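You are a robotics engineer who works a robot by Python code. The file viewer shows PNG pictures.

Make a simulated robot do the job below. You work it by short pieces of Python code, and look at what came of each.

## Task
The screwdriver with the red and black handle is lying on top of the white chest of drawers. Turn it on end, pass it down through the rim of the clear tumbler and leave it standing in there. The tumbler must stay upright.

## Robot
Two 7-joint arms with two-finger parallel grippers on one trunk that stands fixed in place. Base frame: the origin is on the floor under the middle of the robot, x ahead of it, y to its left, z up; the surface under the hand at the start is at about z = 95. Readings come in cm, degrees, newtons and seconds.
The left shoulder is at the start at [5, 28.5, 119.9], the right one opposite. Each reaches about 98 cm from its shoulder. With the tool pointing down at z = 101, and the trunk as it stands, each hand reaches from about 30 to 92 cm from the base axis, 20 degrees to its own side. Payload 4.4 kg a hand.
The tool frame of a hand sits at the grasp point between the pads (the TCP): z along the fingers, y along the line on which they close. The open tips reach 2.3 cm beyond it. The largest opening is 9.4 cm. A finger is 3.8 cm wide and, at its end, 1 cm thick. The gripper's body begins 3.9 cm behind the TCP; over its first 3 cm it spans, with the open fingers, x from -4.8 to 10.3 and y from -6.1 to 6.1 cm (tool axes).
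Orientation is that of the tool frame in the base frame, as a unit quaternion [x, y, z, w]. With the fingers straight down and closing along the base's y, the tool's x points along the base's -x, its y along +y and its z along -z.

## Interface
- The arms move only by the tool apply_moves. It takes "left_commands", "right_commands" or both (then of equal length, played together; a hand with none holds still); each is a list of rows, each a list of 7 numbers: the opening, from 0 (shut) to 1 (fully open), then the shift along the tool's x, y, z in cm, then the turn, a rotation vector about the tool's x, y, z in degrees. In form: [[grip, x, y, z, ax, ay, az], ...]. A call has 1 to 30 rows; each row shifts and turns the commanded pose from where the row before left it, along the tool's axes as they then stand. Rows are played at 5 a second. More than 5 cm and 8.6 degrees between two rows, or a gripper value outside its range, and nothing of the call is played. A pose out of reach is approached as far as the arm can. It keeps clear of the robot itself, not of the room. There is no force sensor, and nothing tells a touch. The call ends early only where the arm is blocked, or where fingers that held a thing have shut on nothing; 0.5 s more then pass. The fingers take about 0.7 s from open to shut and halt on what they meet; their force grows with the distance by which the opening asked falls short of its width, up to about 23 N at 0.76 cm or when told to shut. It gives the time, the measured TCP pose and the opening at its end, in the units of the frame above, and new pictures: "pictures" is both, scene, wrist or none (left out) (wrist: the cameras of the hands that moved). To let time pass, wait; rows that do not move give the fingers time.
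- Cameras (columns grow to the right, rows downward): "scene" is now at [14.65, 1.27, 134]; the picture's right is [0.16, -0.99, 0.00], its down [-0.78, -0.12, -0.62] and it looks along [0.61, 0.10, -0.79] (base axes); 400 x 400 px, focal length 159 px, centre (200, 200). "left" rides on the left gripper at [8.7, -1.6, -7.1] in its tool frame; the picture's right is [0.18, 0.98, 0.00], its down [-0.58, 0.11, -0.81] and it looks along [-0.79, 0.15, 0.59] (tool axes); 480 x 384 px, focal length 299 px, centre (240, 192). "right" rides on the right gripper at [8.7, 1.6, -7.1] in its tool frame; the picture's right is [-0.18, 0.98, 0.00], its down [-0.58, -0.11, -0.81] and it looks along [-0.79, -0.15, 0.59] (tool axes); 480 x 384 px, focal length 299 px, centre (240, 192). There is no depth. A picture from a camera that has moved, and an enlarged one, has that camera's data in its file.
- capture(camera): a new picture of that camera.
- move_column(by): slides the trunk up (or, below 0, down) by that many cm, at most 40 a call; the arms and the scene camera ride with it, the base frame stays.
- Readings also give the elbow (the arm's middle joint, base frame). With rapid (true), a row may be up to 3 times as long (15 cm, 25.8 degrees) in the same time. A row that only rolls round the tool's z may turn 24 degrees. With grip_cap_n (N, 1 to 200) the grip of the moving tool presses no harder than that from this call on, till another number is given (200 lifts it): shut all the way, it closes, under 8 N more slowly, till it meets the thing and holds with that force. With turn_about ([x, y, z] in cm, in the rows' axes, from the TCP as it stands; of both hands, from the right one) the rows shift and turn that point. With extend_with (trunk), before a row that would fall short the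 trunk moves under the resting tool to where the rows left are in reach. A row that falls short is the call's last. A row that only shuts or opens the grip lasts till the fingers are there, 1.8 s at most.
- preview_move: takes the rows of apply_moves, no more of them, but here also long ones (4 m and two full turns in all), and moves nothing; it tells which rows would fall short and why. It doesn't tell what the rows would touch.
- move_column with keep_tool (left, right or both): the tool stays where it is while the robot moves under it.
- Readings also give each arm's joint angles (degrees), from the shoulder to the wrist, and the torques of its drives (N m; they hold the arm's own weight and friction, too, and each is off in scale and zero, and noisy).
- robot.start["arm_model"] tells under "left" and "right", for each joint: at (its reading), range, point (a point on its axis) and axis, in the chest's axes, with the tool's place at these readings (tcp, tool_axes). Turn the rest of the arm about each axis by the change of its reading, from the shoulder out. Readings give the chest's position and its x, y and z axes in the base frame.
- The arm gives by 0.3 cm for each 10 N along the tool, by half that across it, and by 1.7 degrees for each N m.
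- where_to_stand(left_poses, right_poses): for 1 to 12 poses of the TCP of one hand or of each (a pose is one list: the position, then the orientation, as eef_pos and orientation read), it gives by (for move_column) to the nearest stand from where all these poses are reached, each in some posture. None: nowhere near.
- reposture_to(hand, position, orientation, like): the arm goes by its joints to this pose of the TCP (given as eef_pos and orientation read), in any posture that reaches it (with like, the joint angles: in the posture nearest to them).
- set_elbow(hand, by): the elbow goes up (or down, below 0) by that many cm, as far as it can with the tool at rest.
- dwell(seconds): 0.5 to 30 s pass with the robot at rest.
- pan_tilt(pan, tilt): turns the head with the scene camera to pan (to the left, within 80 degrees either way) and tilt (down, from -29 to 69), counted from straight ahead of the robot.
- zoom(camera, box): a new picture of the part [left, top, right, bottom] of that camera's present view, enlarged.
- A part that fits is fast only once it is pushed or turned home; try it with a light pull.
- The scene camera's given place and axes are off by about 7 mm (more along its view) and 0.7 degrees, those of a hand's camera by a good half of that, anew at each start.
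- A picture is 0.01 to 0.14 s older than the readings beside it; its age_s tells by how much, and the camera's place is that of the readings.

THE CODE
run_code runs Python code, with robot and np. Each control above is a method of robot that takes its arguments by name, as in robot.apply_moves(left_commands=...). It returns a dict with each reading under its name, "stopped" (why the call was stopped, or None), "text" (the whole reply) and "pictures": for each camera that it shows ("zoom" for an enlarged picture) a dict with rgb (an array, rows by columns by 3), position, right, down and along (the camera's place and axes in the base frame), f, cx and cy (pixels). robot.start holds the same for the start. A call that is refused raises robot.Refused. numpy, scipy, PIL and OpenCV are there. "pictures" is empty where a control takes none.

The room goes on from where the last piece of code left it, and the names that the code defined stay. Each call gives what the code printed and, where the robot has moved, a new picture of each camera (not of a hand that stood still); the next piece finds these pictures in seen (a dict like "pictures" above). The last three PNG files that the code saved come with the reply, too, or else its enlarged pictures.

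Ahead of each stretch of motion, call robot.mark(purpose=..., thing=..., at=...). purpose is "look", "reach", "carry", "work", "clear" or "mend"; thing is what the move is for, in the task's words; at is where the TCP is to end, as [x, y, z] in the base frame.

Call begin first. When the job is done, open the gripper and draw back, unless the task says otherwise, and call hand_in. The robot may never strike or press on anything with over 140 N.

Request:
begin()

```text
The code runs in /workdir/runs/start0.
clock: 0.0
left_eef_pos: [48.12, 17.07, 127.34]
left_orientation: [-0.001, 1.0, 0.0, 0.0]
left_gripper_width: 9.41
left_joint angles: [98.7, 36.4, -65.3, 109.6, 108.0, -115.2, 78.9]
left_joint torques: [23.48, -1.41, 7.73, -4.04, 0.0, -0.01, -0.13]
left_elbow: [39.62, 51.96, 125.87]
right_eef_pos: [60.09, -26.9, 126.85]
right_orientation: [0.0, 1.0, 0.001, -0.001]
right_gripper_width: 9.42
right_joint angles: [98.9, 41.4, -70.2, 92.3, -81.5, 115.2, -126.0]
right_joint torques: [26.53, -0.31, 11.67, -1.49, 0.34, -0.06, -0.2]
right_elbow: [37.43, -54.89, 125.84]
trunk travel left (down, up): [-27.8, 28.5]
chest position: [0.04, 0.04, 119.82]
chest axes: [[1.0, 0.0, 0.0], [0.0, 1.0, 0.0], [0.0, 0.0, 1.0]]
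head pan, tilt: [9.1, 52.0]
at 0 s; pictures: scene, right, left
```

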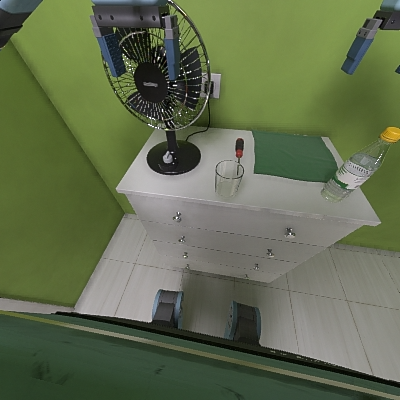

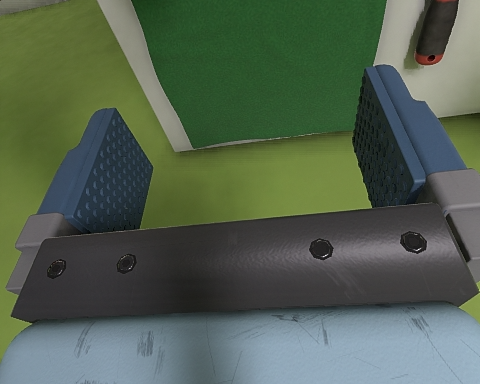

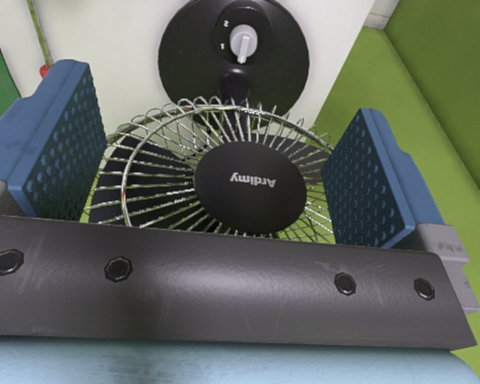

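```python
from PIL import Image
import json
print(robot.start['text'])
print(robot.start['arm_model'])
for k,p in robot.start['pictures'].items():
    print(k,{a:b for a,b in p.items() if a!='rgb'})
z1=robot.zoom(camera='scene',box=[197,130,267,200])
print(z1['text'])
z2=robot.zoom(camera='scene',box=[100,30,400,330])
for z in (z1,z2):
    p=z['pictures']['zoom'];print({a:b for a,b in p.items() if a!='rgb'},p['rgb'].shape)
```

```text
clock: 0.0
left_eef_pos: [48.12, 17.07, 127.34]
left_orientation: [-0.001, 1.0, 0.0, 0.0]
left_gripper_width: 9.41
left_joint angles: [98.7, 36.4, -65.3, 109.6, 108.0, -115.2, 78.9]
left_joint torques: [23.48, -1.41, 7.73, -4.04, 0.0, -0.01, -0.13]
left_elbow: [39.62, 51.96, 125.87]
right_eef_pos: [60.09, -26.9, 126.85]
right_orientation: [0.0, 1.0, 0.001, -0.001]
right_gripper_width: 9.42
right_joint angles: [98.9, 41.4, -70.2, 92.3, -81.5, 115.2, -126.0]
right_joint torques: [26.53, -0.31, 11.67, -1.49, 0.34, -0.06, -0.2]
right_elbow: [37.43, -54.89, 125.84]
trunk travel left (down, up): [-27.8, 28.5]
chest position: [0.04, 0.04, 119.82]
chest axes: [[1.0, 0.0, 0.0], [0.0, 1.0, 0.0], [0.0, 0.0, 1.0]]
head pan, tilt: [9.1, 52.0]
{'left': {'at': [98.67, 36.4, -65.29, 109.6, 108.03, -115.17, 78.87], 'range': [[-66.0, 170.0], [-23.0, 147.0], [-147.0, 147.0], [2.0, 144.0], [-164.0, 164.0], [-115.0, 115.0], [-172.0, 172.0]], 'point': [[5.0, 20.94, 0.0], [5.0, 28.5, 0.0], [15.03, 35.98, 1.53], [39.36, 51.96, 6.08], [43.42, 41.22, 12.09], [48.21, 17.07, 23.65], [48.21, 17.07, 18.15]], 'axis': [[0.0, -1.0, 0.0], [-0.1507, 0.0, 0.9886], [-0.7957, -0.5934, -0.1213], [0.3821, -0.3365, -0.8607], [-0.1758, 0.8879, -0.4252], [-0.981, -0.1942, 0.0], [0.0, 0.0, 1.0]], 'slides': [False, False, False, False, False, False, False], 'tcp': [48.21, 17.07, 7.45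], 'tool_axes': [[-1.0, -0.0012, 0.0], [-0.0012, 1.0, 0.0], [0.0, 0.0, -1.0]]}, 'right': {'at': [98.86, 41.41, -70.21, 92.35, -81.54, 115.16, -125.99], 'range': [[-66.0, 170.0], [-23.0, 147.0], [-147.0, 147.0], [2.0, 144.0], [-164.0, 164.0], [-115.0, 115.0], [-172.0, 172.0]], 'point': [[5.0, -20.94, 0.0], [5.0, -28.5, 0.0], [14.34, -36.83, 1.46], [37.25, -54.87, 5.71], [45.59, -46.76, 11.42], [60.06, -26.84, 22.99], [60.06, -26.84, 17.49]], 'axis': [[0.0, -1.0, 0.0], [0.1541, 0.0, -0.9881], [0.7411, -0.6614, 0.1156], [-0.3662, -0.2539, 0.8952], [0.532, 0.7322, 0.4253], [-0.8091, 0.5877, 0.0], [0.0, 0.0001, -1.0]], 'slides': [False, False, False, False, False, False, False], 'tcp': [60.06, -26.84, 6.79], 'tool_axes': [[-1.0, 0.0001, 0.0], [0.0001, 1.0, 0.0001], [0.0, 0.0001, -1.0]]}}
scene {'position': array([ 14.65,   1.27, 134.  ]), 'right': array([ 0.1581, -0.9874,  0.    ]), 'down': array([-0.7786, -0.1247, -0.6151]), 'along': array([ 0.6073,  0.0973, -0.7885]), 'f': 159.3, 'cx': 200.0, 'cy': 200.0, 'age_s': 0.036}
right {'position': array([ 51.39, -25.19, 133.94]), 'right': array([0.1832, 0.9831, 0.0019]), 'down': array([ 0.5818, -0.1099,  0.8059]), 'along': array([ 0.7924, -0.1465, -0.5921]), 'f': 298.9, 'cx': 240.0, 'cy': 192.0, 'age_s': 0.025}
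left {'position': array([ 39.65,  15.51, 134.4 ]), 'right': array([-1.857e-01,  9.826e-01, -1.000e-04]), 'down': array([0.5809, 0.1099, 0.8066]), 'along': array([ 0.7925,  0.1498, -0.5911]), 'f': 298.9, 'cx': 240.0, 'cy': 192.0, 'age_s': 0.05}
5.72 times; it has an f, cx and cy of its own
{'position': array([ 14.65,   1.27, 134.  ]), 'right': array([ 0.1581, -0.9874,  0.    ]), 'down': array([-0.7786, -0.1247, -0.6151]), 'along': array([ 0.6073,  0.0973, -0.7885]), 'f': 910.5, 'cx': 17.1, 'cy': 400.0, 'age_s': 0.036} (400, 400, 3)
{'position': array([ 14.65,   1.27, 134.  ]), 'right': array([ 0.1581, -0.9874,  0.    ]), 'down': array([-0.7786, -0.1247, -0.6151]), 'along': array([ 0.6073,  0.0973, -0.7885]), 'f': 212.4, 'cx': 133.3, 'cy': 226.7, 'age_s': 0.036} (400, 400, 3)
at 0 s; pictures: 002_zoom.png, 003_zoom.png
```

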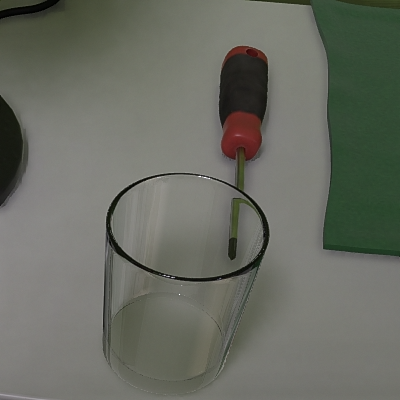

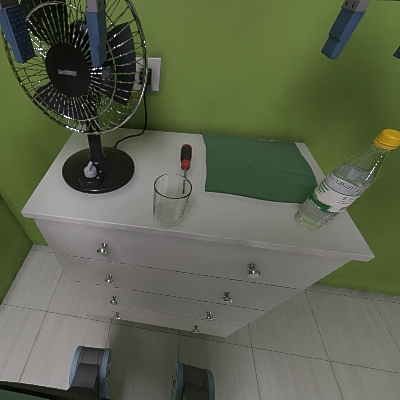

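```python
S1=z1['pictures']['zoom'];S2=z2['pictures']['zoom']
def ray(p,u,v):
    d=np.array(p['along'])+np.array(p['right'])*(u-p['cx'])/p['f']+np.array(p['down'])*(v-p['cy'])/p['f']
    return np.array(p['position']),d/np.linalg.norm(d)
def onz(p,u,v,z):
    o,d=ray(p,u,v);return o+d*(z-o[2])/d[2]
def proj(p,X):
    d=np.array(X)-p['position'];z=d@p['along']
    return np.stack([p['cx']+p['f']*(d@p['right'])/z,p['cy']+p['f']*(d@p['down'])/z],-1)
def tri(*obs):
    A=np.zeros((3,3));b=np.zeros(3);rs=[]
    for p,u,v in obs:
        o,d=ray(p,u,v);M=np.eye(3)-np.outer(d,d);A+=M;b+=M@o;rs.append((o,M))
    X=np.linalg.solve(A,b)
    return X,[np.linalg.norm(M@(X-o)) for o,M in rs]
np.set_printoptions(precision=2,suppress=True)
R1=robot.zoom(camera='right',box=[360,0,480,96])['pictures']['zoom']
L1=robot.zoom(camera='left',box=[0,0,120,96])['pictures']['zoom']
S3=robot.zoom(camera='scene',box=[240,115,350,225])['pictures']['zoom']
```

```text
at 0 s; pictures: 004_zoom.png, 005_zoom.png, 006_zoom.png
```

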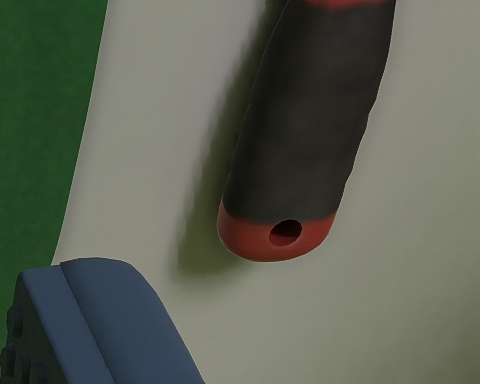

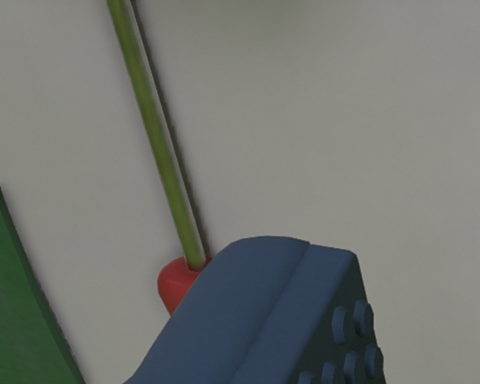

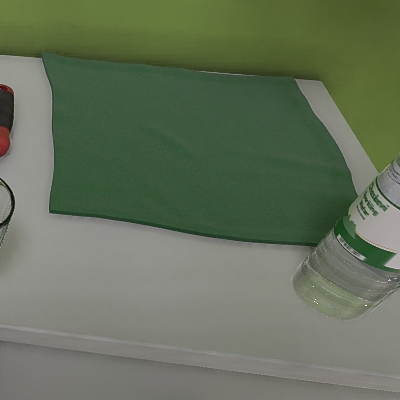

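```python
R0=robot.start['pictures']['right'];L0=robot.start['pictures']['left'];S0=robot.start['pictures']['scene']
print('hole',tri((S1,252,52),(R1,286,233)))
print('root',tri((S1,241,150),(L1,197,267)))
print('corner',tri((S3,320,81),(R0,175,152)))
print('knob', tri((S2,90,169),(L0,243,42)))
for z in (94,95,96):
    print(z)
    print('corners',onz(S2,22,213,z),onz(S2,375,256,z),onz(S3,320,81,z),onz(R0,175,152,z))
    print('tip',onz(S1,232,259,z+.3),'root',onz(S1,241,150,z+1.2),'end',onz(S1,245,52,z+1.5))
    print('glass base',onz(S1,165,345,z),onz(S1,107,338,z),onz(S1,224,350,z),onz(S1,163,396,z))
    print('bottle',onz(S3,330,288,z),'fan',onz(S2,98,171,z),onz(S2,134,171,z))
```

```text
hole (array([75.29, -5.64, 98.69]), [np.float64(0.1869783871768023), np.float64(0.18697838717681792)])
root (array([66.59, -5.55, 96.72]), [np.float64(0.15911968862793102), np.float64(0.15911968862792522)])
corner (array([ 88.4 , -44.35,  95.38]), [np.float64(0.1869226167931793), np.float64(0.18692261679317645)])
knob (array([ 56.43,  18.98, 100.97]), [np.float64(0.04627654119982068), np.float64(0.04627654119982206)])
94
corners [45.35 34.54 94.  ] [ 45.79 -46.52  94.  ] [ 90.85 -46.09  94.  ] [ 89.87 -44.9   94.  ]
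tip [58.47 -5.4  94.3 ] root [68.5 -5.7 95.2] end [80.36 -5.84 95.5 ]
glass base [50.85 -1.69 94.  ] [50.86  1.71 94.  ] [51.01 -5.1  94.  ] [47.03 -1.8  94.  ]
bottle [ 54.61 -35.72  94.  ] fan [64.73 20.03 94.  ] [66.44  9.35 94.  ]
95
corners [44.58 33.7  95.  ] [ 45.01 -45.33  95.  ] [ 88.95 -44.91  95.  ] [ 88.9 -44.4  95. ]
tip [57.37 -5.23 95.3 ] root [67.11 -5.52 96.2 ] end [78.65 -5.65 96.5 ]
glass base [49.95 -1.61 95.  ] [49.96  1.7  95.  ] [50.1  -4.94 95.  ] [46.22 -1.73 95.  ]
bottle [ 53.61 -34.8   95.  ] fan [63.48 19.56 95.  ] [65.14  9.15 95.  ]
96
corners [43.81 32.87 96.  ] [ 44.23 -44.13  96.  ] [ 87.04 -43.72  96.  ] [ 87.94 -43.91  96.  ]
tip [56.26 -5.06 96.3 ] root [65.73 -5.34 97.2 ] end [76.94 -5.47 97.5 ]
glass base [49.04 -1.54 96.  ] [49.05  1.69 96.  ] [49.19 -4.78 96.  ] [45.41 -1.65 96.  ]
bottle [ 52.62 -33.87  96.  ] fan [62.22 19.09 96.  ] [63.85  8.95 96.  ]
at 0 s; pictures: none, as the robot has not moved
```

```python
import cv2
from scipy.optimize import least_squares
from scipy.spatial.transform import Rotation as Rot
G1=robot.zoom(camera='scene',box=[207,156,251,200])['pictures']['zoom']
im=cv2.resize(G1['rgb'],None,fx=2.5,fy=2.5,interpolation=cv2.INTER_CUBIC)
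im=np.clip((im.astype(float)-20)*1.8,0,255).astype(np.uint8)
Image.fromarray(im).save('g1.png')
H1=robot.zoom(camera='scene',box=[217,134,261,178])['pictures']['zoom']
im=cv2.resize(H1['rgb'],None,fx=2.5,fy=2.5,interpolation=cv2.INTER_CUBIC)
im=np.clip((im.astype(float)-5)*1.8,0,255).astype(np.uint8)
Image.fromarray(im).save('h1.png')
F1=robot.zoom(camera='scene',box=[80,0,260,180])['pictures']['zoom']
Image.fromarray(cv2.resize(F1['rgb'],None,fx=2,fy=2,interpolation=cv2.INTER_CUBIC)).save('f1.png')
```

```text
at 0 s; pictures: g1.png, h1.png, f1.png
```

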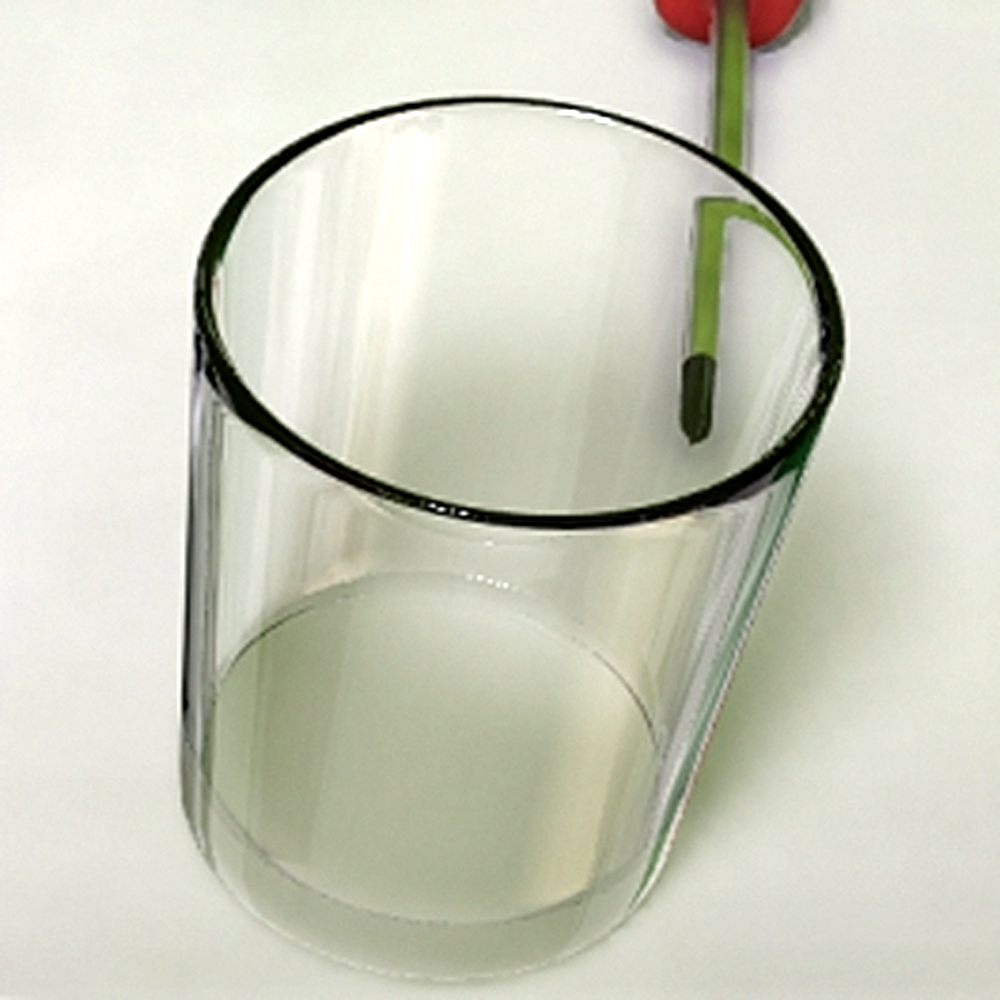

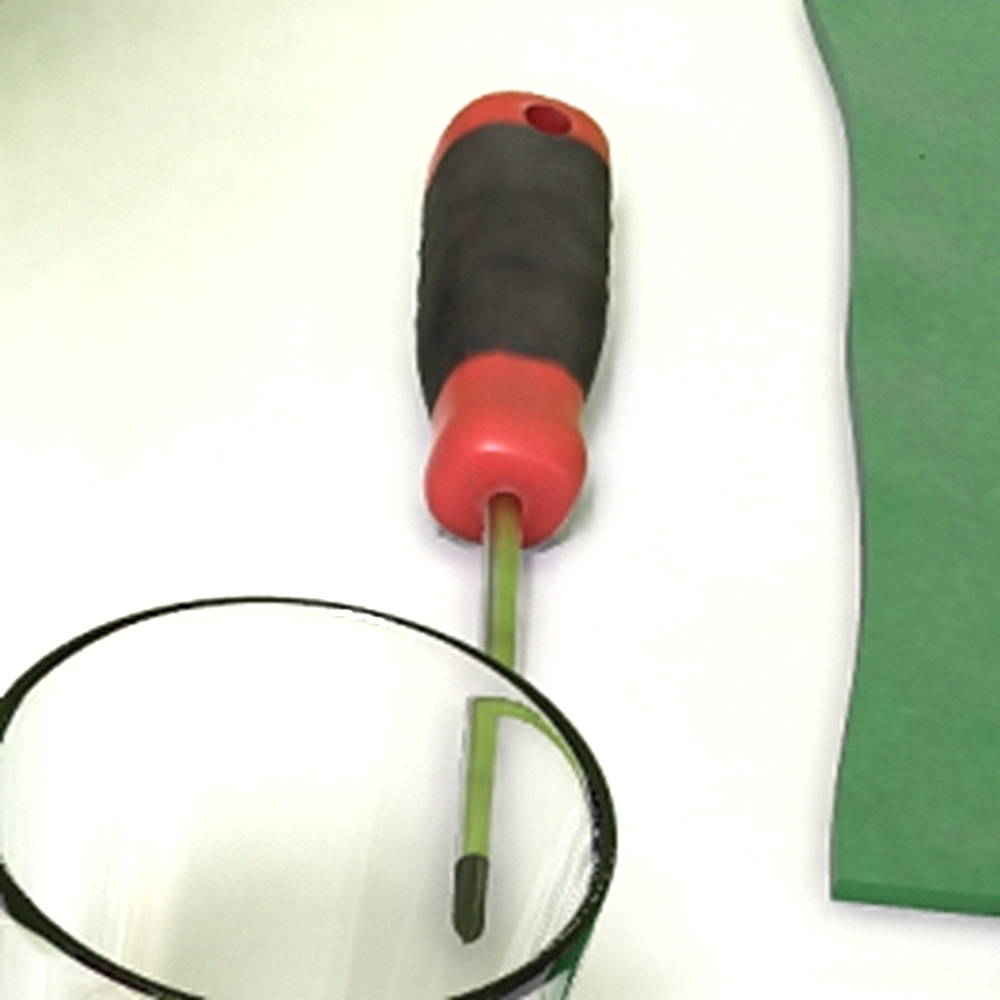

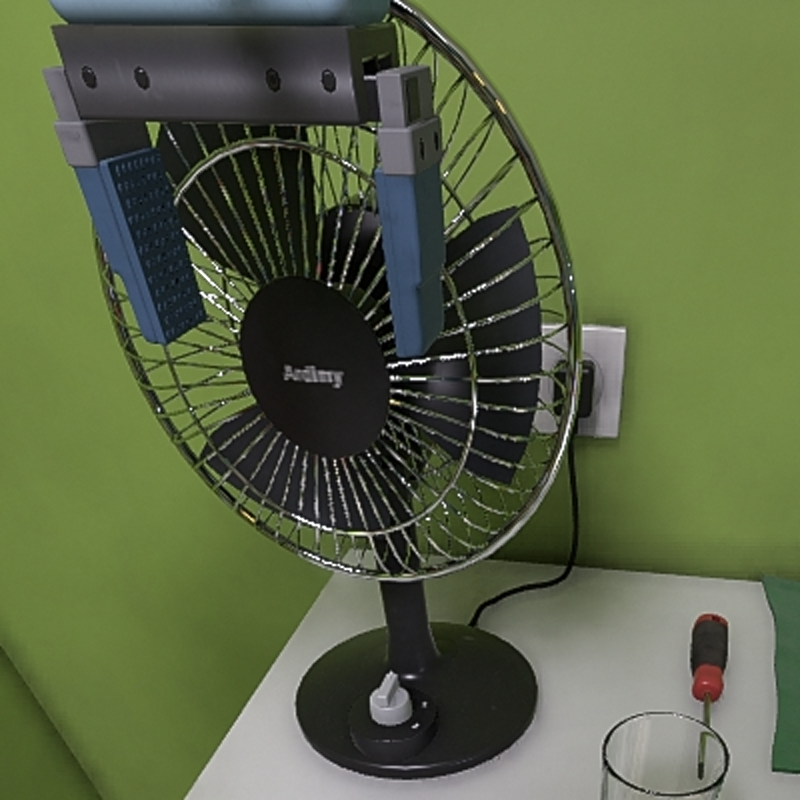

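```python
def circ(p,pts,z):
    P=np.array([onz(p,u,v,z) for u,v in pts])[:,:2]
    r=least_squares(lambda a:np.linalg.norm(P-a[:2],axis=1)-a[2],[*P.mean(0),3])
    return r.x,np.abs(r.fun).max()
rim=np.array([(490,96),(195,290),(845,345),(570,530),(300,135),(700,146),(800,235),(400,508),(250,420),(750,495),(225,200)])/2.5
base=np.array([(450,981),(300,950),(215,875),(182,790),(560,960),(640,905)])/2.5
inn=np.array([(450,923),(300,885),(215,795),(620,878),(430,572),(280,615),(225,675),(560,618),(645,710)])/2.5
for z in (95.0,95.3,95.6): print('base',z,circ(G1,base,z))
for z in (96,96.5,97): print('inner',z,circ(G1,inn,z))
for z in (103,104,105,105.5,106,107): print('rim',z,circ(G1,rim,z))
print('handle',[onz(H1,u/2.5,v/2.5,97.1) for u,v in [(417,280),(610,285),(430,165),(610,165)]])
print('collar',[onz(H1,u/2.5,v/2.5,96.8) for u,v in [(425,478),(587,478)]])
print('logo',tri((F1,313/2,375/2),(L0,253,181)))
for u,v in [(582,350),(575,280),(560,470),(400,581),(520,130)]:
    o,d=ray(F1,u/2,v/2)
    print([o+d*(x-o[0])/d[0] for x in (58,62)])
o,d=ray(S2,388,134)
print('cap',[o+d*(x-o[0])/d[0] for x in (52,53,54)])
```

```text
base 95.0 (array([49.73, -1.56,  3.47]), np.float64(0.05104192747455505))
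base 95.3 (array([49.46, -1.54,  3.45]), np.float64(0.05064929731040868))
base 95.6 (array([49.19, -1.51,  3.42]), np.float64(0.050256666875334144))
inner 96 (array([49.72, -1.57,  3.26]), np.float64(0.16969716974187543))
inner 96.5 (array([49.26, -1.53,  3.22]), np.float64(0.16746431220849978))
inner 97 (array([48.8 , -1.49,  3.17]), np.float64(0.16523145466369282))
rim 103 (array([51.04, -1.65,  4.15]), np.float64(0.10767765436653587))
rim 104 (array([49.87, -1.55,  4.01]), np.float64(0.10420418178032165))
rim 105 (array([48.69, -1.46,  3.88]), np.float64(0.1007307089154903))
rim 105.5 (array([48.1 , -1.41,  3.81]), np.float64(0.09899397277449218))
rim 106 (array([47.52, -1.36,  3.75]), np.float64(0.0972572364067057))
rim 107 (array([46.34, -1.27,  3.61]), np.float64(0.09378376321866311))
handle [array([72.08, -3.79, 97.1 ]), array([72.46, -7.13, 97.1 ]), array([75.74, -3.94, 97.1 ]), array([76.26, -7.16, 97.1 ])]
collar [array([66.83, -4.1 , 96.8 ]), array([67.25, -6.77, 96.8 ])]
logo (array([ 55.56,  19.38, 121.5 ]), [np.float64(0.0679658253995027), np.float64(0.06796582539950574)])
[array([ 58.  ,   5.73, 122.52]), array([ 62.  ,   6.14, 121.46])]
[array([ 58.  ,   6.21, 125.24]), array([ 62.  ,   6.66, 124.44])]
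[array([ 58.  ,   6.68, 116.85]), array([ 62.  ,   7.18, 115.27])]
[array([ 58.  ,  17.24, 109.33]), array([ 62.  ,  18.72, 107.06])]
[array([ 58.  ,   8.79, 130.1 ]), array([ 62.  ,   9.49, 129.74])]
cap [array([ 52.  , -32.65, 116.91]), array([ 53.  , -33.56, 116.45]), array([ 54.  , -34.47, 116.  ])]
at 0 s; pictures: none, as the robot has not moved
```

```python
AM=robot.start['arm_model']['right']
def fk(q,chest=np.array([0.04,0.04,119.82])):
    R=np.eye(3);t=np.zeros(3);pts=[]
    for i in range(7):
        p=np.array(AM['point'][i]);a=np.array(AM['axis'][i]);a=a/np.linalg.norm(a)
        pts.append(R@p+t+chest)
        Ri=Rot.from_rotvec(a*np.radians(q[i]-AM['at'][i])).as_matrix()
        t=t+R@(p-Ri@p);R=R@Ri
    return R@np.array(AM['tcp'])+t+chest,R@np.array(AM['tool_axes']).T,np.array(pts)
def Rgrasp(a,yaw=0):
    a=np.radians(a)
    return Rot.from_euler('z',yaw,degrees=True).as_matrix()@np.array([[-np.cos(a),0,np.sin(a)],[0,1,0],[-np.sin(a),0,-np.cos(a)]]).T
def Rput(psi,pitch):
    psi,pitch=np.radians([psi,pitch]);h=np.array([np.cos(psi),np.sin(psi),0]);Z=np.array([0,0,1.])
    z=h*np.cos(pitch)-Z*np.sin(pitch);x=Z*np.cos(pitch)+h*np.sin(pitch)
    return np.array([x,np.cross(z,x),z]).T
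def rows_from(p0,R0_,poses):
    rows=[]
    for g,p,R in poses:
        rows.append([float(g),*map(float,R0_.T@(np.array(p)-p0)),*map(float,Rot.from_matrix(R0_.T@R).as_rotvec(degrees=True))])
        p0=np.array(p);R0_=R
    return rows
def pose(r): return np.array(r['right_eef_pos']),Rot.from_quat(r['right_orientation']).as_matrix()
p0,Rr0=pose(robot.start)
print(robot.start.keys())
r=robot.preview_move(right_commands=rows_from(p0,Rr0,[(0.5,[66,-5.5,108],Rgrasp(8)),(0.5,[64.7,-5.5,98.1],Rgrasp(8))]))
print(r)
for psi in (45,60,75,90):
    r=robot.preview_move(right_commands=rows_from(p0,Rr0,[(0.5,[66,-5.5,108],Rgrasp(8)),(0.5,[64.7,-5.5,98.1],Rgrasp(8)),(0.5,[65,-6,110],Rgrasp(8)),(0.5,[49.5,-2,120],Rput(psi,0)),(0.5,[49.5,-2,109],Rput(psi,0)),(0.5,[51,0,108],Rput(psi,17))]))
    print(psi,r['text'])
# shaft line from two cameras
def plane(p,a,b):
    o,d1=ray(p,*a);_,d2=ray(p,*b);n=np.cross(d1,d2);return n/np.linalg.norm(n),o
n1,o1=plane(H1,(503/2.5,505/2.5),(500/2.5,660/2.5));n2,o2=plane(L1,(197,265),(119,0))
for x in (66.5,62,58):
    print(x,np.linalg.solve([n1[1:],n2[1:]],[n1@o1-n1[0]*x,n2@o2-n2[0]*x]))
```

```text
dict_keys(['stopped', 'text', 'clock', 'left_eef_pos', 'left_orientation', 'left_gripper_width', 'left_joint angles', 'left_joint torques', 'left_elbow', 'right_eef_pos', 'right_orientation', 'right_gripper_width', 'right_joint angles', 'right_joint torques', 'right_elbow', 'trunk travel left (down, up)', 'chest position', 'chest axes', 'head pan, tilt', 'pictures', 'arm_model'])
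{'stopped': None, 'text': 'every row is in reach', 'every row is in reach': '', 'pictures': {}}
45 every row is in reach
60 every row is in reach
75 every row is in reach
90 every row is in reach
66.5 [-5.27 97.51]
62 [-5.36 96.91]
58 [-5.44 96.38]
at 0 s; pictures: scene
```

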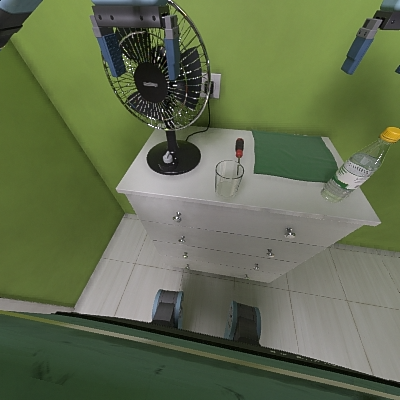

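```python
rng=np.array(AM['range'])
def ik(q,p,R,chest=np.array([0.04,0.04,119.82]),ez=None):
    q0=np.array(q,float)
    def f(x):
        pp,RR,pts=fk(x,chest)
        e=[*(pp-p),*(Rot.from_matrix(R.T@RR).as_rotvec(degrees=True)*0.5),*(0.01*(x-q0))]
        if ez is not None: e.append(0.3*(pts[3][2]-ez))
        return e
    return least_squares(f,np.clip(q0,rng[:,0]+.01,rng[:,1]-.01),bounds=(rng[:,0],rng[:,1])).x
def segd(a,b,c):
    t=np.clip((c-a)@(b-a)/((b-a)@(b-a)),0,1);return np.linalg.norm(a+t*(b-a)-c)
def bottle_clear(pts):
    return min(min(segd(pts[i],pts[j],np.array([53.5,-34.2,z]))-r for z,r in [(115.3,1.8),(108,3.3),(102,3.3)]) for i,j in [(1,3),(3,5)])
def interp(pa,Ra,pb,Rb,n):
    rv=Rot.from_matrix(Ra.T@Rb).as_rotvec()
    return [(np.array(pa)+(np.array(pb)-pa)*t,Ra@Rot.from_rotvec(rv*t).as_matrix()) for t in np.arange(1,n+1)/n]
q=robot.start['right_joint angles']
print(fk(q)[0],fk(q)[2][3])
path=interp(p0,Rr0,[66.5,-5.5,110],Rgrasp(8),6)+interp(np.array([66.5,-5.5,110]),Rgrasp(8),[64.7,-5.5,98.1],Rgrasp(8),3)+interp(np.array([64.7,-5.5,98.1]),Rgrasp(8),[65,-6,110],Rgrasp(8),2)+interp(np.array([65,-6,110.]),Rgrasp(8),[49.5,-2,120],Rput(70,0),8)+interp(np.array([49.5,-2,120]),Rput(70,0),[49.5,-2,109],Rput(70,0),2)
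for ez in (None,130):
  q=robot.start['right_joint angles']
  for p,R in path:
    q=ik(q,p,R,ez=ez);pp,RR,pts=fk(q)
    print(pp,q.round(0),pts[3].round(0),pts[5].round(0),round(bottle_clear(pts),1))
  print()
```

```text
[ 60.1  -26.81 126.66] [ 37.29 -54.82 125.55]
[ 61.16 -23.33 124.04] [  97.   38.  -72.   91.  -82.  113. -124.] [ 39. -53. 125.] [ 62. -23. 140.] 15.9
[ 62.23 -19.77 121.23] [  95.   34.  -73.   89.  -83.  111. -122.] [ 41. -50. 124.] [ 63. -20. 137.] 13.1
[ 63.29 -16.2  118.43] [  93.   30.  -74.   87.  -84.  109. -121.] [ 42. -47. 123.] [ 64. -16. 135.] 10.4
[ 64.36 -12.63 115.62] [  92.   25.  -76.   83.  -85.  108. -120.] [ 44. -44. 121.] [ 66. -13. 132.] 8.0
[ 65.43  -9.07 112.81] [  90.   20.  -77.   79.  -86.  106. -120.] [ 45. -41. 120.] [ 67.  -9. 129.] 5.9
[ 66.5  -5.5 110. ] [  89.   15.  -79.   74.  -88.  104. -121.] [ 46. -38. 119.] [ 69.  -5. 126.] 4.7
[ 65.9   -5.5  106.03] [  86.   16.  -80.   76.  -89.  102. -120.] [ 46. -38. 117.] [ 68.  -5. 122.] 3.1
[ 65.3   -5.5  102.07] [  83.   17.  -81.   77.  -91.   99. -120.] [ 46. -39. 115.] [ 68.  -5. 118.] 2.3
[64.7 -5.5 98.1] [  80.   17.  -83.   78.  -93.   96. -120.] [ 45. -39. 113.] [ 67.  -5. 114.] 3.0
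[ 64.85  -5.75 104.05] [  84.   18.  -81.   78.  -90.  100. -119.] [ 46. -39. 116.] [ 67.  -6. 120.] 2.5
[ 65.  -6. 110.] [  88.   17.  -78.   78.  -87.  104. -119.] [ 46. -39. 119.] [ 67.  -6. 126.] 4.6
[ 63.07  -5.5  111.25] [  85.   20.  -73.   80.  -79.  101. -107.] [ 45. -41. 117.] [ 67.  -9. 127.] 3.5
[ 61.13  -5.   112.5 ] [ 82.  23. -68.  85. -73.  94. -95.] [ 44. -43. 115.] [ 66. -12. 127.] 2.5
[ 59.19  -4.5  113.75] [ 78.  26. -64.  90. -68.  85. -84.] [ 43. -46. 113.] [ 64. -14. 126.] 1.9
[ 57.25  -4.   115.  ] [ 73.  30. -60.  97. -66.  74. -72.] [ 41. -48. 110.] [ 61. -16. 125.] 1.9
[ 55.32  -3.5  116.25] [ 69.  33. -58. 104. -67.  61. -60.] [ 39. -50. 108.] [ 57. -18. 124.] 3.0
[ 53.38  -3.   117.5 ] [ 66.  36. -57. 112. -72.  46. -46.] [ 37. -52. 106.] [ 53. -19. 122.] 5.2
[ 51.45  -2.51 118.75] [ 63.  38. -56. 119. -87.  32. -23.] [ 36. -53. 105.] [ 49. -18. 121.] 8.1
[ 49.51  -2.01 120.  ] [  50.   30.  -44.  126. -118.   36.    8.] [ 34. -48.  97.] [ 44. -17. 120.] 11.0
[ 49.5  -2.  114.5] [  44.   32.  -47.  126. -119.   31.    3.] [ 31. -50.  95.] [ 44. -17. 115.] 11.8
[ 49.5  -2.  109. ] [  40.   34.  -51.  124. -118.   24.   -3.] [ 29. -51.  93.] [ 44. -17. 109.] 12.5

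[ 61.16 -23.33 124.05] [ 107.   39.  -86.   91.  -75.  105. -126.] [ 37. -53. 130.] [ 62. -23. 140.] 18.8
[ 62.23 -19.77 121.23] [ 107.   35.  -90.   89.  -74.  102. -124.] [ 39. -51. 130.] [ 63. -20. 137.] 16.8
[ 63.29 -16.2  118.43] [ 106.   31.  -93.   87.  -73.   98. -123.] [ 41. -48. 130.] [ 64. -16. 135.] 15.1
[ 64.36 -12.63 115.62] [ 106.   26.  -97.   83.  -72.   95. -123.] [ 42. -45. 130.] [ 66. -13. 132.] 13.8
[ 65.43  -9.07 112.81] [ 105.   21. -101.   79.  -69.   91. -123.] [ 44. -41. 130.] [ 67.  -9. 129.] 13.0
[ 66.5  -5.5 110. ] [ 105.   15. -105.   74.  -66.   88. -125.] [ 45. -37. 130.] [ 69.  -5. 126.] 12.9
[ 65.9   -5.5  106.04] [ 105.   14. -111.   76.  -64.   82. -125.] [ 45. -37. 130.] [ 68.  -5. 122.] 12.1
[ 65.3   -5.5  102.07] [ 105.   13. -117.   77.  -62.   76. -125.] [ 45. -36. 130.] [ 68.  -5. 118.] 11.4
[64.7 -5.5 98.1] [ 106.   12. -123.   78.  -60.   70. -126.] [ 45. -35. 130.] [ 67.  -5. 114.] 10.9
[ 64.85  -5.75 104.05] [ 106.   15. -114.   78.  -64.   79. -124.] [ 45. -37. 130.] [ 67.  -6. 120.] 11.6
[ 65.  -6. 110.] [ 105.   17. -105.   78.  -67.   88. -123.] [ 45. -39. 130.] [ 67.  -6. 126.] 12.8
[ 63.06  -5.5  111.25] [ 105.   20. -104.   80.  -56.   82. -114.] [ 44. -41. 130.] [ 67.  -9. 127.] 12.4
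[ 61.13  -5.   112.5 ] [ 106.   25. -104.   85.  -47.   74. -107.] [ 43. -44. 130.] [ 66. -12. 127.] 12.0
[ 59.19  -4.5  113.75] [ 106.   29. -105.   90.  -38.   64. -100.] [ 41. -47. 130.] [ 64. -14. 126.] 11.3
[ 57.25  -4.   115.  ] [ 107.   33. -106.   97.  -29.   51.  -95.] [ 40. -50. 130.] [ 61. -16. 125.] 10.6
[ 55.31  -3.5  116.25] [ 108.   37. -108.  104.  -19.   37.  -93.] [ 38. -52. 130.] [ 57. -18. 124.] 9.8
[ 53.38  -3.   117.51] [ 109.   40. -110.  112.   -5.   22.  -97.] [ 37. -54. 130.] [ 53. -19. 122.] 9.8
[ 51.47  -2.53 118.82] [ 108.   42. -109.  119.   41.    8. -132.] [ 36. -55. 129.] [ 49. -18. 121.] 10.9
[ 49.45  -1.95 120.05] [ 108.   42. -110.  127.  -42.  -18.  -40.] [ 36. -55. 129.] [ 44. -17. 120.] 13.4
[ 49.49  -1.99 114.51] [ 109.   39. -120.  126.  -58.  -26.  -28.] [ 37. -54. 130.] [ 44. -17. 115.] 11.7
[ 49.5  -2.  109. ] [ 109.   35. -129.  124.  -65.  -35.  -23.] [ 39. -51. 130.] [ 44. -17. 109.] 10.4
at 0 s; pictures: none, as the robot has not moved
```

```python
def fullpath(psi):
    return interp(p0,Rr0,[66.5,-5.5,110],Rgrasp(8),6)+interp(np.array([66.5,-5.5,110]),Rgrasp(8),[64.7,-5.5,98.1],Rgrasp(8),3)+interp(np.array([64.7,-5.5,98.1]),Rgrasp(8),[65,-6,110],Rgrasp(8),2)+interp(np.array([65,-6,110.]),Rgrasp(8),[49.5,-2,120],Rput(psi,0),8)+interp(np.array([49.5,-2,120]),Rput(psi,0),[49.5,-2,109],Rput(psi,0),2)+interp(np.array([49.5,-2,109]),Rput(psi,0),[51,0,108],Rput(psi,17),2)
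for dz,de in [(15,0),(22,0),(28,0),(15,8),(22,6)]:
  for psi in (45,70):
    q=np.array(robot.start['right_joint angles'])
    for k in range(1,6):
        ch=np.array([0.04,0.04,119.82+dz*k/5]);q=ik(q,p0,Rr0,ch)
    e0=fk(q,ch)[2][3]
    if de: q=ik(q,p0,Rr0,ch,ez=e0[2]+de)
    out=[];j6=[];ez=[]
    for p,R in fullpath(psi):
        q=ik(q,p,R,ch);pp,RR,pts=fk(q,ch);out.append(round(bottle_clear(pts)));j6.append(round(q[5]));ez.append(round(pts[3][2]))
    print(dz,de,psi,e0.round(0),'clear',out,'\n   j6',j6,'\n   ez',ez,q.round(0))
```

```text
15 0 45 [ 36. -57. 134.] clear [20, 18, 15, 13, 11, 10, 8, 7, 5, 7, 10, 8, 7, 6, 6, 8, 12, 17, 24, 23, 23, 23, 23] 
   j6 [102, 100, 99, 97, 96, 95, 92, 89, 86, 90, 95, 89, 80, 69, 57, 43, 37, 40, 43, 34, 25, 37, 48] 
   ez [133, 131, 130, 129, 128, 126, 124, 123, 121, 123, 126, 124, 121, 119, 116, 113, 108, 100, 94, 94, 94, 94, 94] [   9.    9.  -34.  119. -161.   48.   -5.]
15 0 70 [ 36. -57. 134.] clear [20, 18, 15, 13, 11, 10, 8, 7, 5, 7, 10, 9, 7, 6, 6, 6, 7, 10, 15, 14, 15, 15, 15] 
   j6 [102, 100, 99, 97, 96, 95, 92, 89, 86, 90, 95, 92, 86, 78, 69, 57, 43, 28, 28, 21, 20, 29, 39] 
   ez [133, 131, 130, 129, 128, 126, 124, 123, 121, 123, 126, 124, 122, 120, 117, 115, 113, 111, 104, 103, 101, 101, 101] [  26.   26.  -47.  114. -119.   39.  -21.]
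22 0 45 [ 35. -58. 138.] clear [22, 19, 17, 15, 14, 13, 11, 9, 8, 10, 13, 11, 10, 8, 8, 9, 13, 18, 24, 23, 23, 23, 24] 
   j6 [96, 95, 94, 92, 91, 90, 87, 84, 81, 85, 90, 85, 77, 66, 54, 40, 32, 33, 35, 25, 16, 28, 40] 
   ez [137, 135, 134, 133, 131, 130, 128, 126, 124, 127, 130, 128, 125, 123, 120, 117, 112, 105, 100, 100, 101, 100, 100] [   2.    6.  -31.  113. -156.   40.  -16.]
22 0 70 [ 35. -58. 138.] clear [22, 19, 17, 15, 14, 13, 11, 9, 8, 10, 13, 11, 10, 8, 8, 7, 9, 11, 16, 15, 15, 16, 16] 
   j6 [96, 95, 94, 92, 91, 90, 87, 84, 81, 85, 90, 87, 82, 75, 66, 55, 42, 28, 20, 21, 25, 29, 37] 
   ez [137, 135, 134, 133, 131, 130, 128, 126, 124, 127, 130, 128, 126, 123, 121, 119, 116, 115, 110, 108, 105, 105, 105] [  19.   23.  -45.  107. -115.   37.  -36.]
28 0 45 [ 35. -58. 142.] clear [23, 21, 19, 17, 16, 16, 14, 12, 11, 13, 15, 13, 12, 10, 10, 11, 13, 19, 24, 23, 23, 23, 24] 
   j6 [91, 90, 89, 88, 87, 86, 83, 80, 77, 81, 86, 81, 73, 63, 51, 38, 27, 27, 27, 17, 6, 21, 33] 
   ez [140, 139, 137, 136, 134, 133, 131, 129, 128, 130, 133, 131, 128, 126, 123, 121, 117, 110, 106, 106, 107, 106, 106] [  -1.    5.  -30.  106. -151.   33.  -25.]
28 0 70 [ 35. -58. 142.] clear [23, 21, 19, 17, 16, 16, 14, 12, 11, 13, 15, 14, 12, 11, 9, 9, 10, 12, 16, 16, 16, 15, 16] 
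   j6 [91, 90, 89, 88, 87, 86, 83, 80, 77, 81, 86, 84, 79, 73, 65, 54, 42, 29, 11, 19, 25, 19, 26] 
   ez [140, 139, 137, 136, 134, 133, 131, 129, 128, 130, 133, 131, 129, 127, 124, 122, 120, 118, 117, 113, 110, 113, 113] [  22.   26.  -54.  101. -106.   26.  -43.]
15 8 45 [ 36. -57. 134.] clear [23, 21, 19, 18, 16, 15, 13, 11, 9, 12, 15, 13, 12, 10, 9, 10, 11, 16, 22, 22, 22, 22, 22] 
   j6 [89, 88, 86, 85, 84, 84, 81, 78, 75, 79, 83, 77, 67, 55, 40, 23, 24, 33, 40, 31, 23, 34, 45] 
   ez [141, 140, 138, 137, 135, 133, 131, 129, 127, 130, 134, 132, 130, 128, 127, 126, 116, 104, 96, 95, 95, 95, 95] [  14.   15.  -41.  119. -164.   45.    6.]
15 8 70 [ 36. -57. 134.] clear [23, 21, 19, 18, 16, 15, 13, 11, 9, 12, 15, 14, 12, 10, 9, 8, 8, 10, 13, 12, 11, 10, 10] 
   j6 [89, 88, 86, 85, 84, 84, 81, 78, 75, 79, 83, 80, 74, 66, 55, 43, 28, 10, -10, -6, -12, -16, -18] 
   ez [141, 140, 138, 137, 135, 133, 131, 129, 127, 130, 134, 132, 130, 128, 126, 124, 123, 123, 124, 117, 118, 125, 132] [  87.   32. -120.  114.  -50.  -18.  -51.]
22 6 45 [ 35. -58. 138.] clear [24, 22, 20, 19, 17, 16, 14, 12, 10, 13, 16, 14, 12, 11, 10, 10, 12, 18, 24, 23, 22, 23, 23] 
   j6 [87, 86, 85, 84, 83, 82, 79, 77, 74, 78, 82, 76, 67, 56, 42, 26, 22, 28, 32, 23, 14, 26, 38] 
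   ez [143, 141, 140, 138, 137, 135, 133, 131, 129, 132, 135, 133, 131, 129, 127, 126, 118, 107, 101, 101, 101, 101, 101] [   5.   11.  -36.  113. -159.   38.   -8.]
22 6 70 [ 35. -58. 138.] clear [24, 22, 20, 19, 17, 16, 14, 12, 10, 13, 16, 15, 13, 11, 10, 9, 9, 11, 14, 12, 12, 11, 11] 
   j6 [87, 86, 85, 84, 83, 82, 79, 77, 74, 78, 82, 79, 73, 66, 56, 45, 31, 15, -4, -15, -22, -14, -18] 
   ez [143, 141, 140, 138, 137, 135, 133, 131, 129, 132, 135, 133, 132, 129, 127, 125, 123, 122, 122, 125, 124, 126, 133] [  77.   32. -118.  107.  -62.  -18.  -46.]
at 0 s; pictures: none, as the robot has not moved
```

```python
robot.mark(purpose='reach',thing='screwdriver with the red and black handle',at=[64.7,-5.5,98.1])
r=robot.move_column(by=25,keep_tool='both')
print(r['text'])
G2=robot.zoom(camera='scene',box=[187,172,254,239])['pictures']['zoom']
def show(p,name,k=2.5,off=10,g=1.6):
    im=cv2.resize(p['rgb'],None,fx=k,fy=k,interpolation=cv2.INTER_CUBIC)
    im=np.clip((im.astype(float)-off)*g,0,255).astype(np.uint8);Image.fromarray(im).save(name);return im
show(G2,'g2.png');
```

```text
clock: 4.3
left_eef_pos: [48.26, 17.07, 127.35]
left_orientation: [-0.001, 1.0, 0.0, 0.0]
left_gripper_width: 9.41
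left_joint angles: [77.9, 42.0, -78.0, 119.7, 84.0, -97.7, 76.4]
left_joint torques: [22.89, 1.67, 8.42, 1.27, 0.08, -0.11, -0.16]
left_elbow: [36.8, 54.99, 138.55]
right_eef_pos: [60.02, -26.79, 126.57]
right_orientation: [0.0, 1.0, 0.001, -0.001]
right_gripper_width: 9.42
right_joint angles: [79.2, 46.7, -78.3, 101.3, -96.5, 95.1, -126.4]
right_joint torques: [26.26, 2.73, 12.85, 1.01, 0.41, 0.03, -0.21]
right_elbow: [34.65, -57.95, 139.45]
trunk travel left (down, up): [-52.8, 3.5]
chest position: [-0.01, 0.03, 144.72]
chest axes: [[1.0, 0.0, -0.0002], [0.0, 1.0, 0.0], [0.0002, 0.0, 1.0]]
head pan, tilt: [9.1, 52.0]
at 4 s; pictures: scene, g2.png
```

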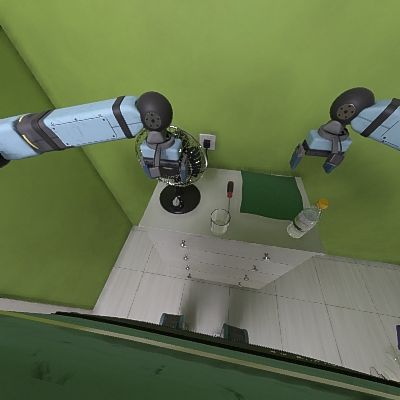

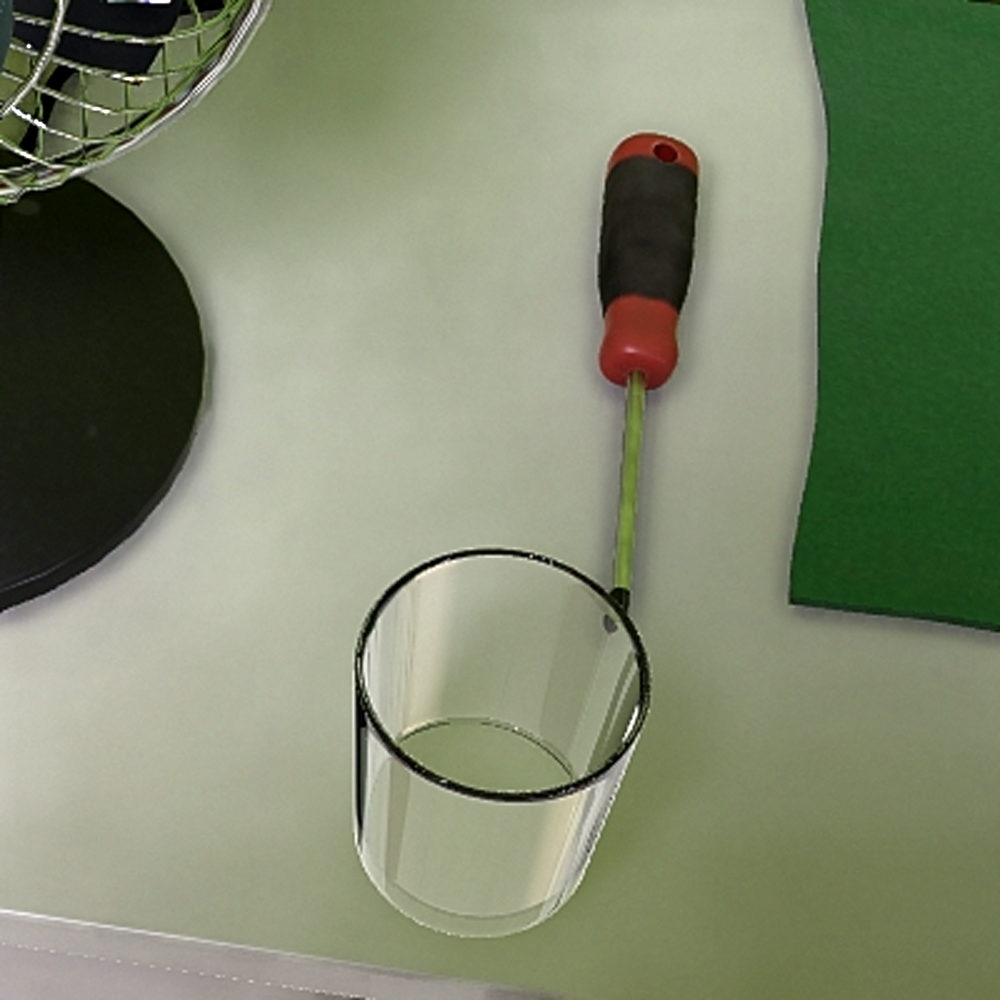

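```python
cur=r
rim2=np.array([(495,548),(355,665),(651,690),(520,802),(400,580),(600,582),(620,760),(400,762),(450,790),(640,635)])/2.5
for z in (103.5,104,104.5,105): print(z,circ(G1,rim,z),circ(G2,rim2,z))
base2=np.array([(475,937),(400,914),(360,860),(540,922),(575,885)])/2.5
for z in (94.5,95,95.5): print(z,circ(G1,base,z),circ(G2,base2,z))
print('hole',tri((H1,548/2.5,119/2.5),(G2,665/2.5,153/2.5)))
print('root',tri((H1,505/2.5,508/2.5),(G2,637/2.5,378/2.5)))
print('cloth',tri((H1,833/2.5,899/2.5),(G2,790/2.5,603/2.5)))
print('black',tri((H1,471/2.5,855/2.5),(G2,622/2.5,589/2.5)))
print('tip',tri((H1,468/2.5,942/2.5),(G2,611/2.5,632/2.5)))
K=robot.zoom(camera='scene',box=[282,85,382,185])['pictures']['zoom'];show(K,'k.png',2,0,1.3)
K2=robot.zoom(camera='scene',box=[115,88,215,188])['pictures']['zoom'];show(K2,'k2.png',2,0,1.3);
```

```text
103.5 (array([50.45, -1.6 ,  4.08]), np.float64(0.10594091814587081)) (array([50.02, -1.6 ,  4.05]), np.float64(0.08856494623566125))
104 (array([49.87, -1.55,  4.01]), np.float64(0.10420418178032165)) (array([49.7 , -1.57,  4.01]), np.float64(0.08776519063157284))
104.5 (array([49.28, -1.5 ,  3.95]), np.float64(0.10246744553566955)) (array([49.38, -1.55,  3.97]), np.float64(0.0869654348264266))
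105 (array([48.69, -1.46,  3.88]), np.float64(0.1007307089154903)) (array([49.06, -1.52,  3.94]), np.float64(0.0861656791877965))
94.5 (array([50.18, -1.59,  3.52]), np.float64(0.051696311032881415)) (array([49.91, -1.52,  3.5 ]), np.float64(0.03599579937960229))
95 (array([49.73, -1.56,  3.47]), np.float64(0.05104192747455505)) (array([49.64, -1.5 ,  3.48]), np.float64(0.03571619861107633))
95.5 (array([49.28, -1.52,  3.43]), np.float64(0.05038754357758446)) (array([49.36, -1.48,  3.45]), np.float64(0.03543659790448661))
hole (array([75.86, -5.85, 98.12]), [np.float64(0.0003484991655868776), np.float64(0.0003484991655937876)])
root (array([66.91, -5.52, 96.3 ]), [np.float64(0.007125957261088994), np.float64(0.007125957261085942)])
cloth (array([ 59.33, -10.89,  95.16]), [np.float64(0.022087091862328344), np.float64(0.022087091862332858)])
black (array([58.42, -5.29, 96.05]), [np.float64(0.17971286547290632), np.float64(0.17971286547290494)])
tip (array([57.11, -5.23, 95.47]), [np.float64(0.037947824036580265), np.float64(0.03794782403658152)])
at 4 s; pictures: k.png, k2.png
```

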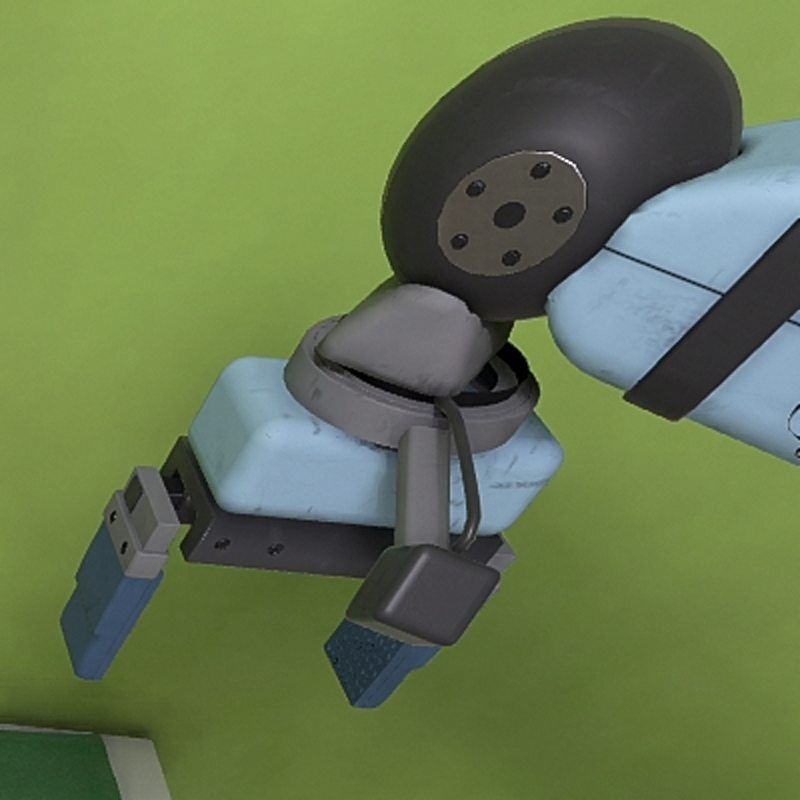

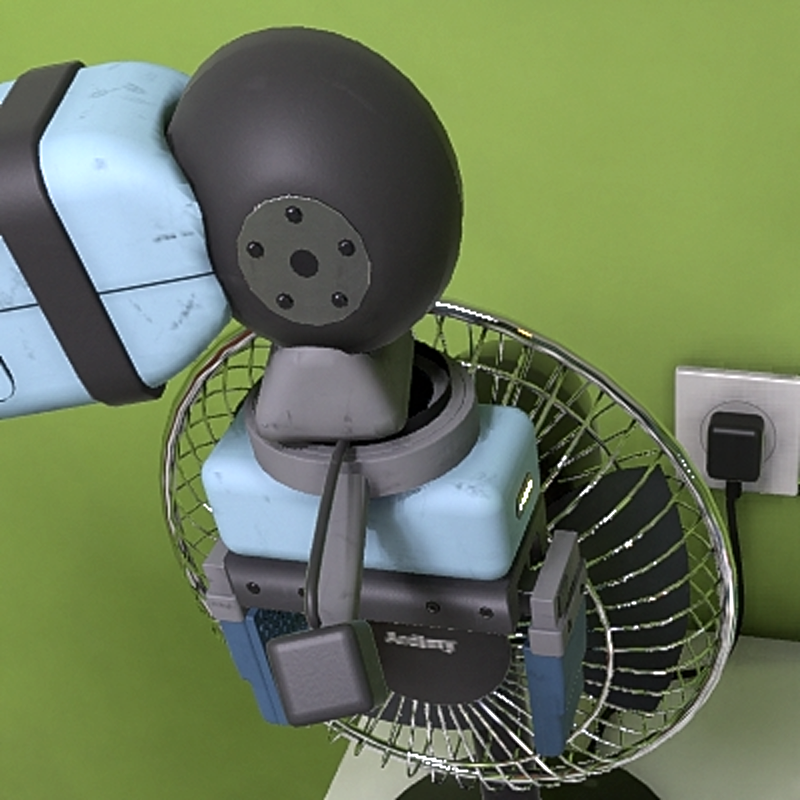

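```python
def smooth(n):
    t=np.arange(1,n+1)/n;return 0.5*t+0.5*(3*t**2-2*t**3)
def bez(P,t):
    P=[np.array(p,float) for p in P]
    while len(P)>1: P=[a*(1-t)+b*t for a,b in zip(P[:-1],P[1:])]
    return P[0]
def slerp(Ra,Rb,t): return Ra@Rot.from_rotvec(Rot.from_matrix(Ra.T@Rb).as_rotvec()*t).as_matrix()
pc,Rc=pose(cur)
tgt=[66.2,-5.5,106.5]
poses=[(1-0.5*t,bez([pc,[66.5,-7,119],tgt],t),slerp(Rc,Rgrasp(4,-1.5),t)) for t in smooth(11)]
rows=rows_from(pc,Rc,poses);print(np.array(rows))
robot.mark(purpose='reach',thing='screwdriver with the red and black handle',at=[65.5,-5.5,98.0])
cur=robot.apply_moves(right_commands=rows,pictures='both');print(cur['text'])
print(bottle_clear(fk(cur['right_joint angles'],np.array(cur['chest position']))[2]))
```

```text
[[ 0.97 -0.72  2.2   0.88  0.    0.22  0.09]
 [ 0.93 -0.91  2.79  1.24  0.    0.3   0.12]
 [ 0.89 -0.99  3.07  1.57  0.01  0.36  0.14]
 [ 0.83 -0.97  3.07  1.86  0.01  0.41  0.16]
 [ 0.78 -0.88  2.83  2.09  0.01  0.43  0.17]
 [ 0.72 -0.75  2.42  2.26  0.01  0.44  0.17]
 [ 0.67 -0.58  1.92  2.34  0.01  0.43  0.17]
 [ 0.61 -0.42  1.39  2.31  0.01  0.41  0.16]
 [ 0.57 -0.27  0.9   2.15  0.01  0.36  0.14]
 [ 0.53 -0.16  0.5   1.86  0.    0.3   0.12]
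 [ 0.5  -0.08  0.23  1.41  0.    0.22  0.09]]
clock: 7.0
left_eef_pos: [48.14, 16.98, 127.37]
left_orientation: [-0.001, 1.0, 0.0, 0.0]
left_gripper_width: 9.41
left_joint angles: [77.9, 42.0, -78.0, 119.7, 84.0, -97.7, 76.4]
left_joint torques: [21.88, 1.6, 8.39, 1.15, 0.04, 0.02, -0.17]
left_elbow: [36.8, 54.99, 138.55]
right_eef_pos: [66.3, -5.56, 106.72]
right_orientation: [0.011, 0.999, -0.002, -0.033]
right_gripper_width: 4.68
right_joint angles: [68.7, 14.2, -86.7, 68.6, -105.5, 83.0, -123.8]
right_joint torques: [30.4, 0.27, 11.05, 3.0, 0.28, -0.12, -0.17]
right_elbow: [43.4, -36.99, 130.15]
right joints allow a turn about the tool's z of: [320.0, -50.0]
trunk travel left (down, up): [-52.8, 3.5]
chest position: [-0.04, 0.02, 144.73]
chest axes: [[1.0, 0.0, 0.0], [0.0, 1.0, 0.0001], [0.0, -0.0001, 1.0]]
head pan, tilt: [9.1, 52.0]
12.588952306298076
at 7 s; pictures: scene, right
```

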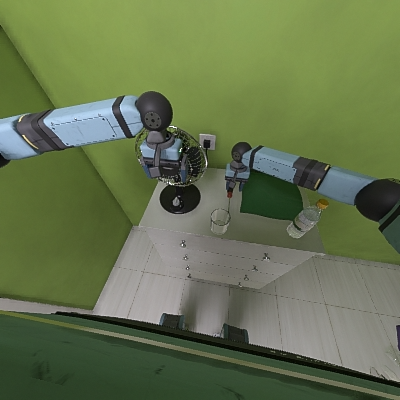

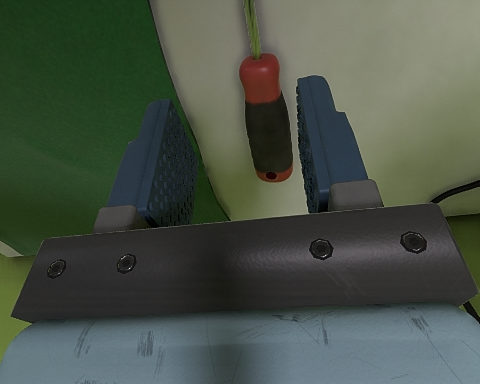

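```python
R2f=cur['pictures']['right']
R2=robot.zoom(camera='right',box=[130,0,380,200])['pictures']['zoom'];show(R2,'r2.png',2.5,0,1.6)
R3=robot.zoom(camera='right',box=[200,0,320,96])['pictures']['zoom'];show(R3,'r3.png',2,0,1.6)
K3=robot.zoom(camera='scene',box=[200,155,270,225])['pictures']['zoom'];show(K3,'k3.png',2.5,0,1.4);
print(R2['position'])
```

```text
[ 58.33  -3.72 114.39]
at 7 s; pictures: r2.png, r3.png, k3.png
```

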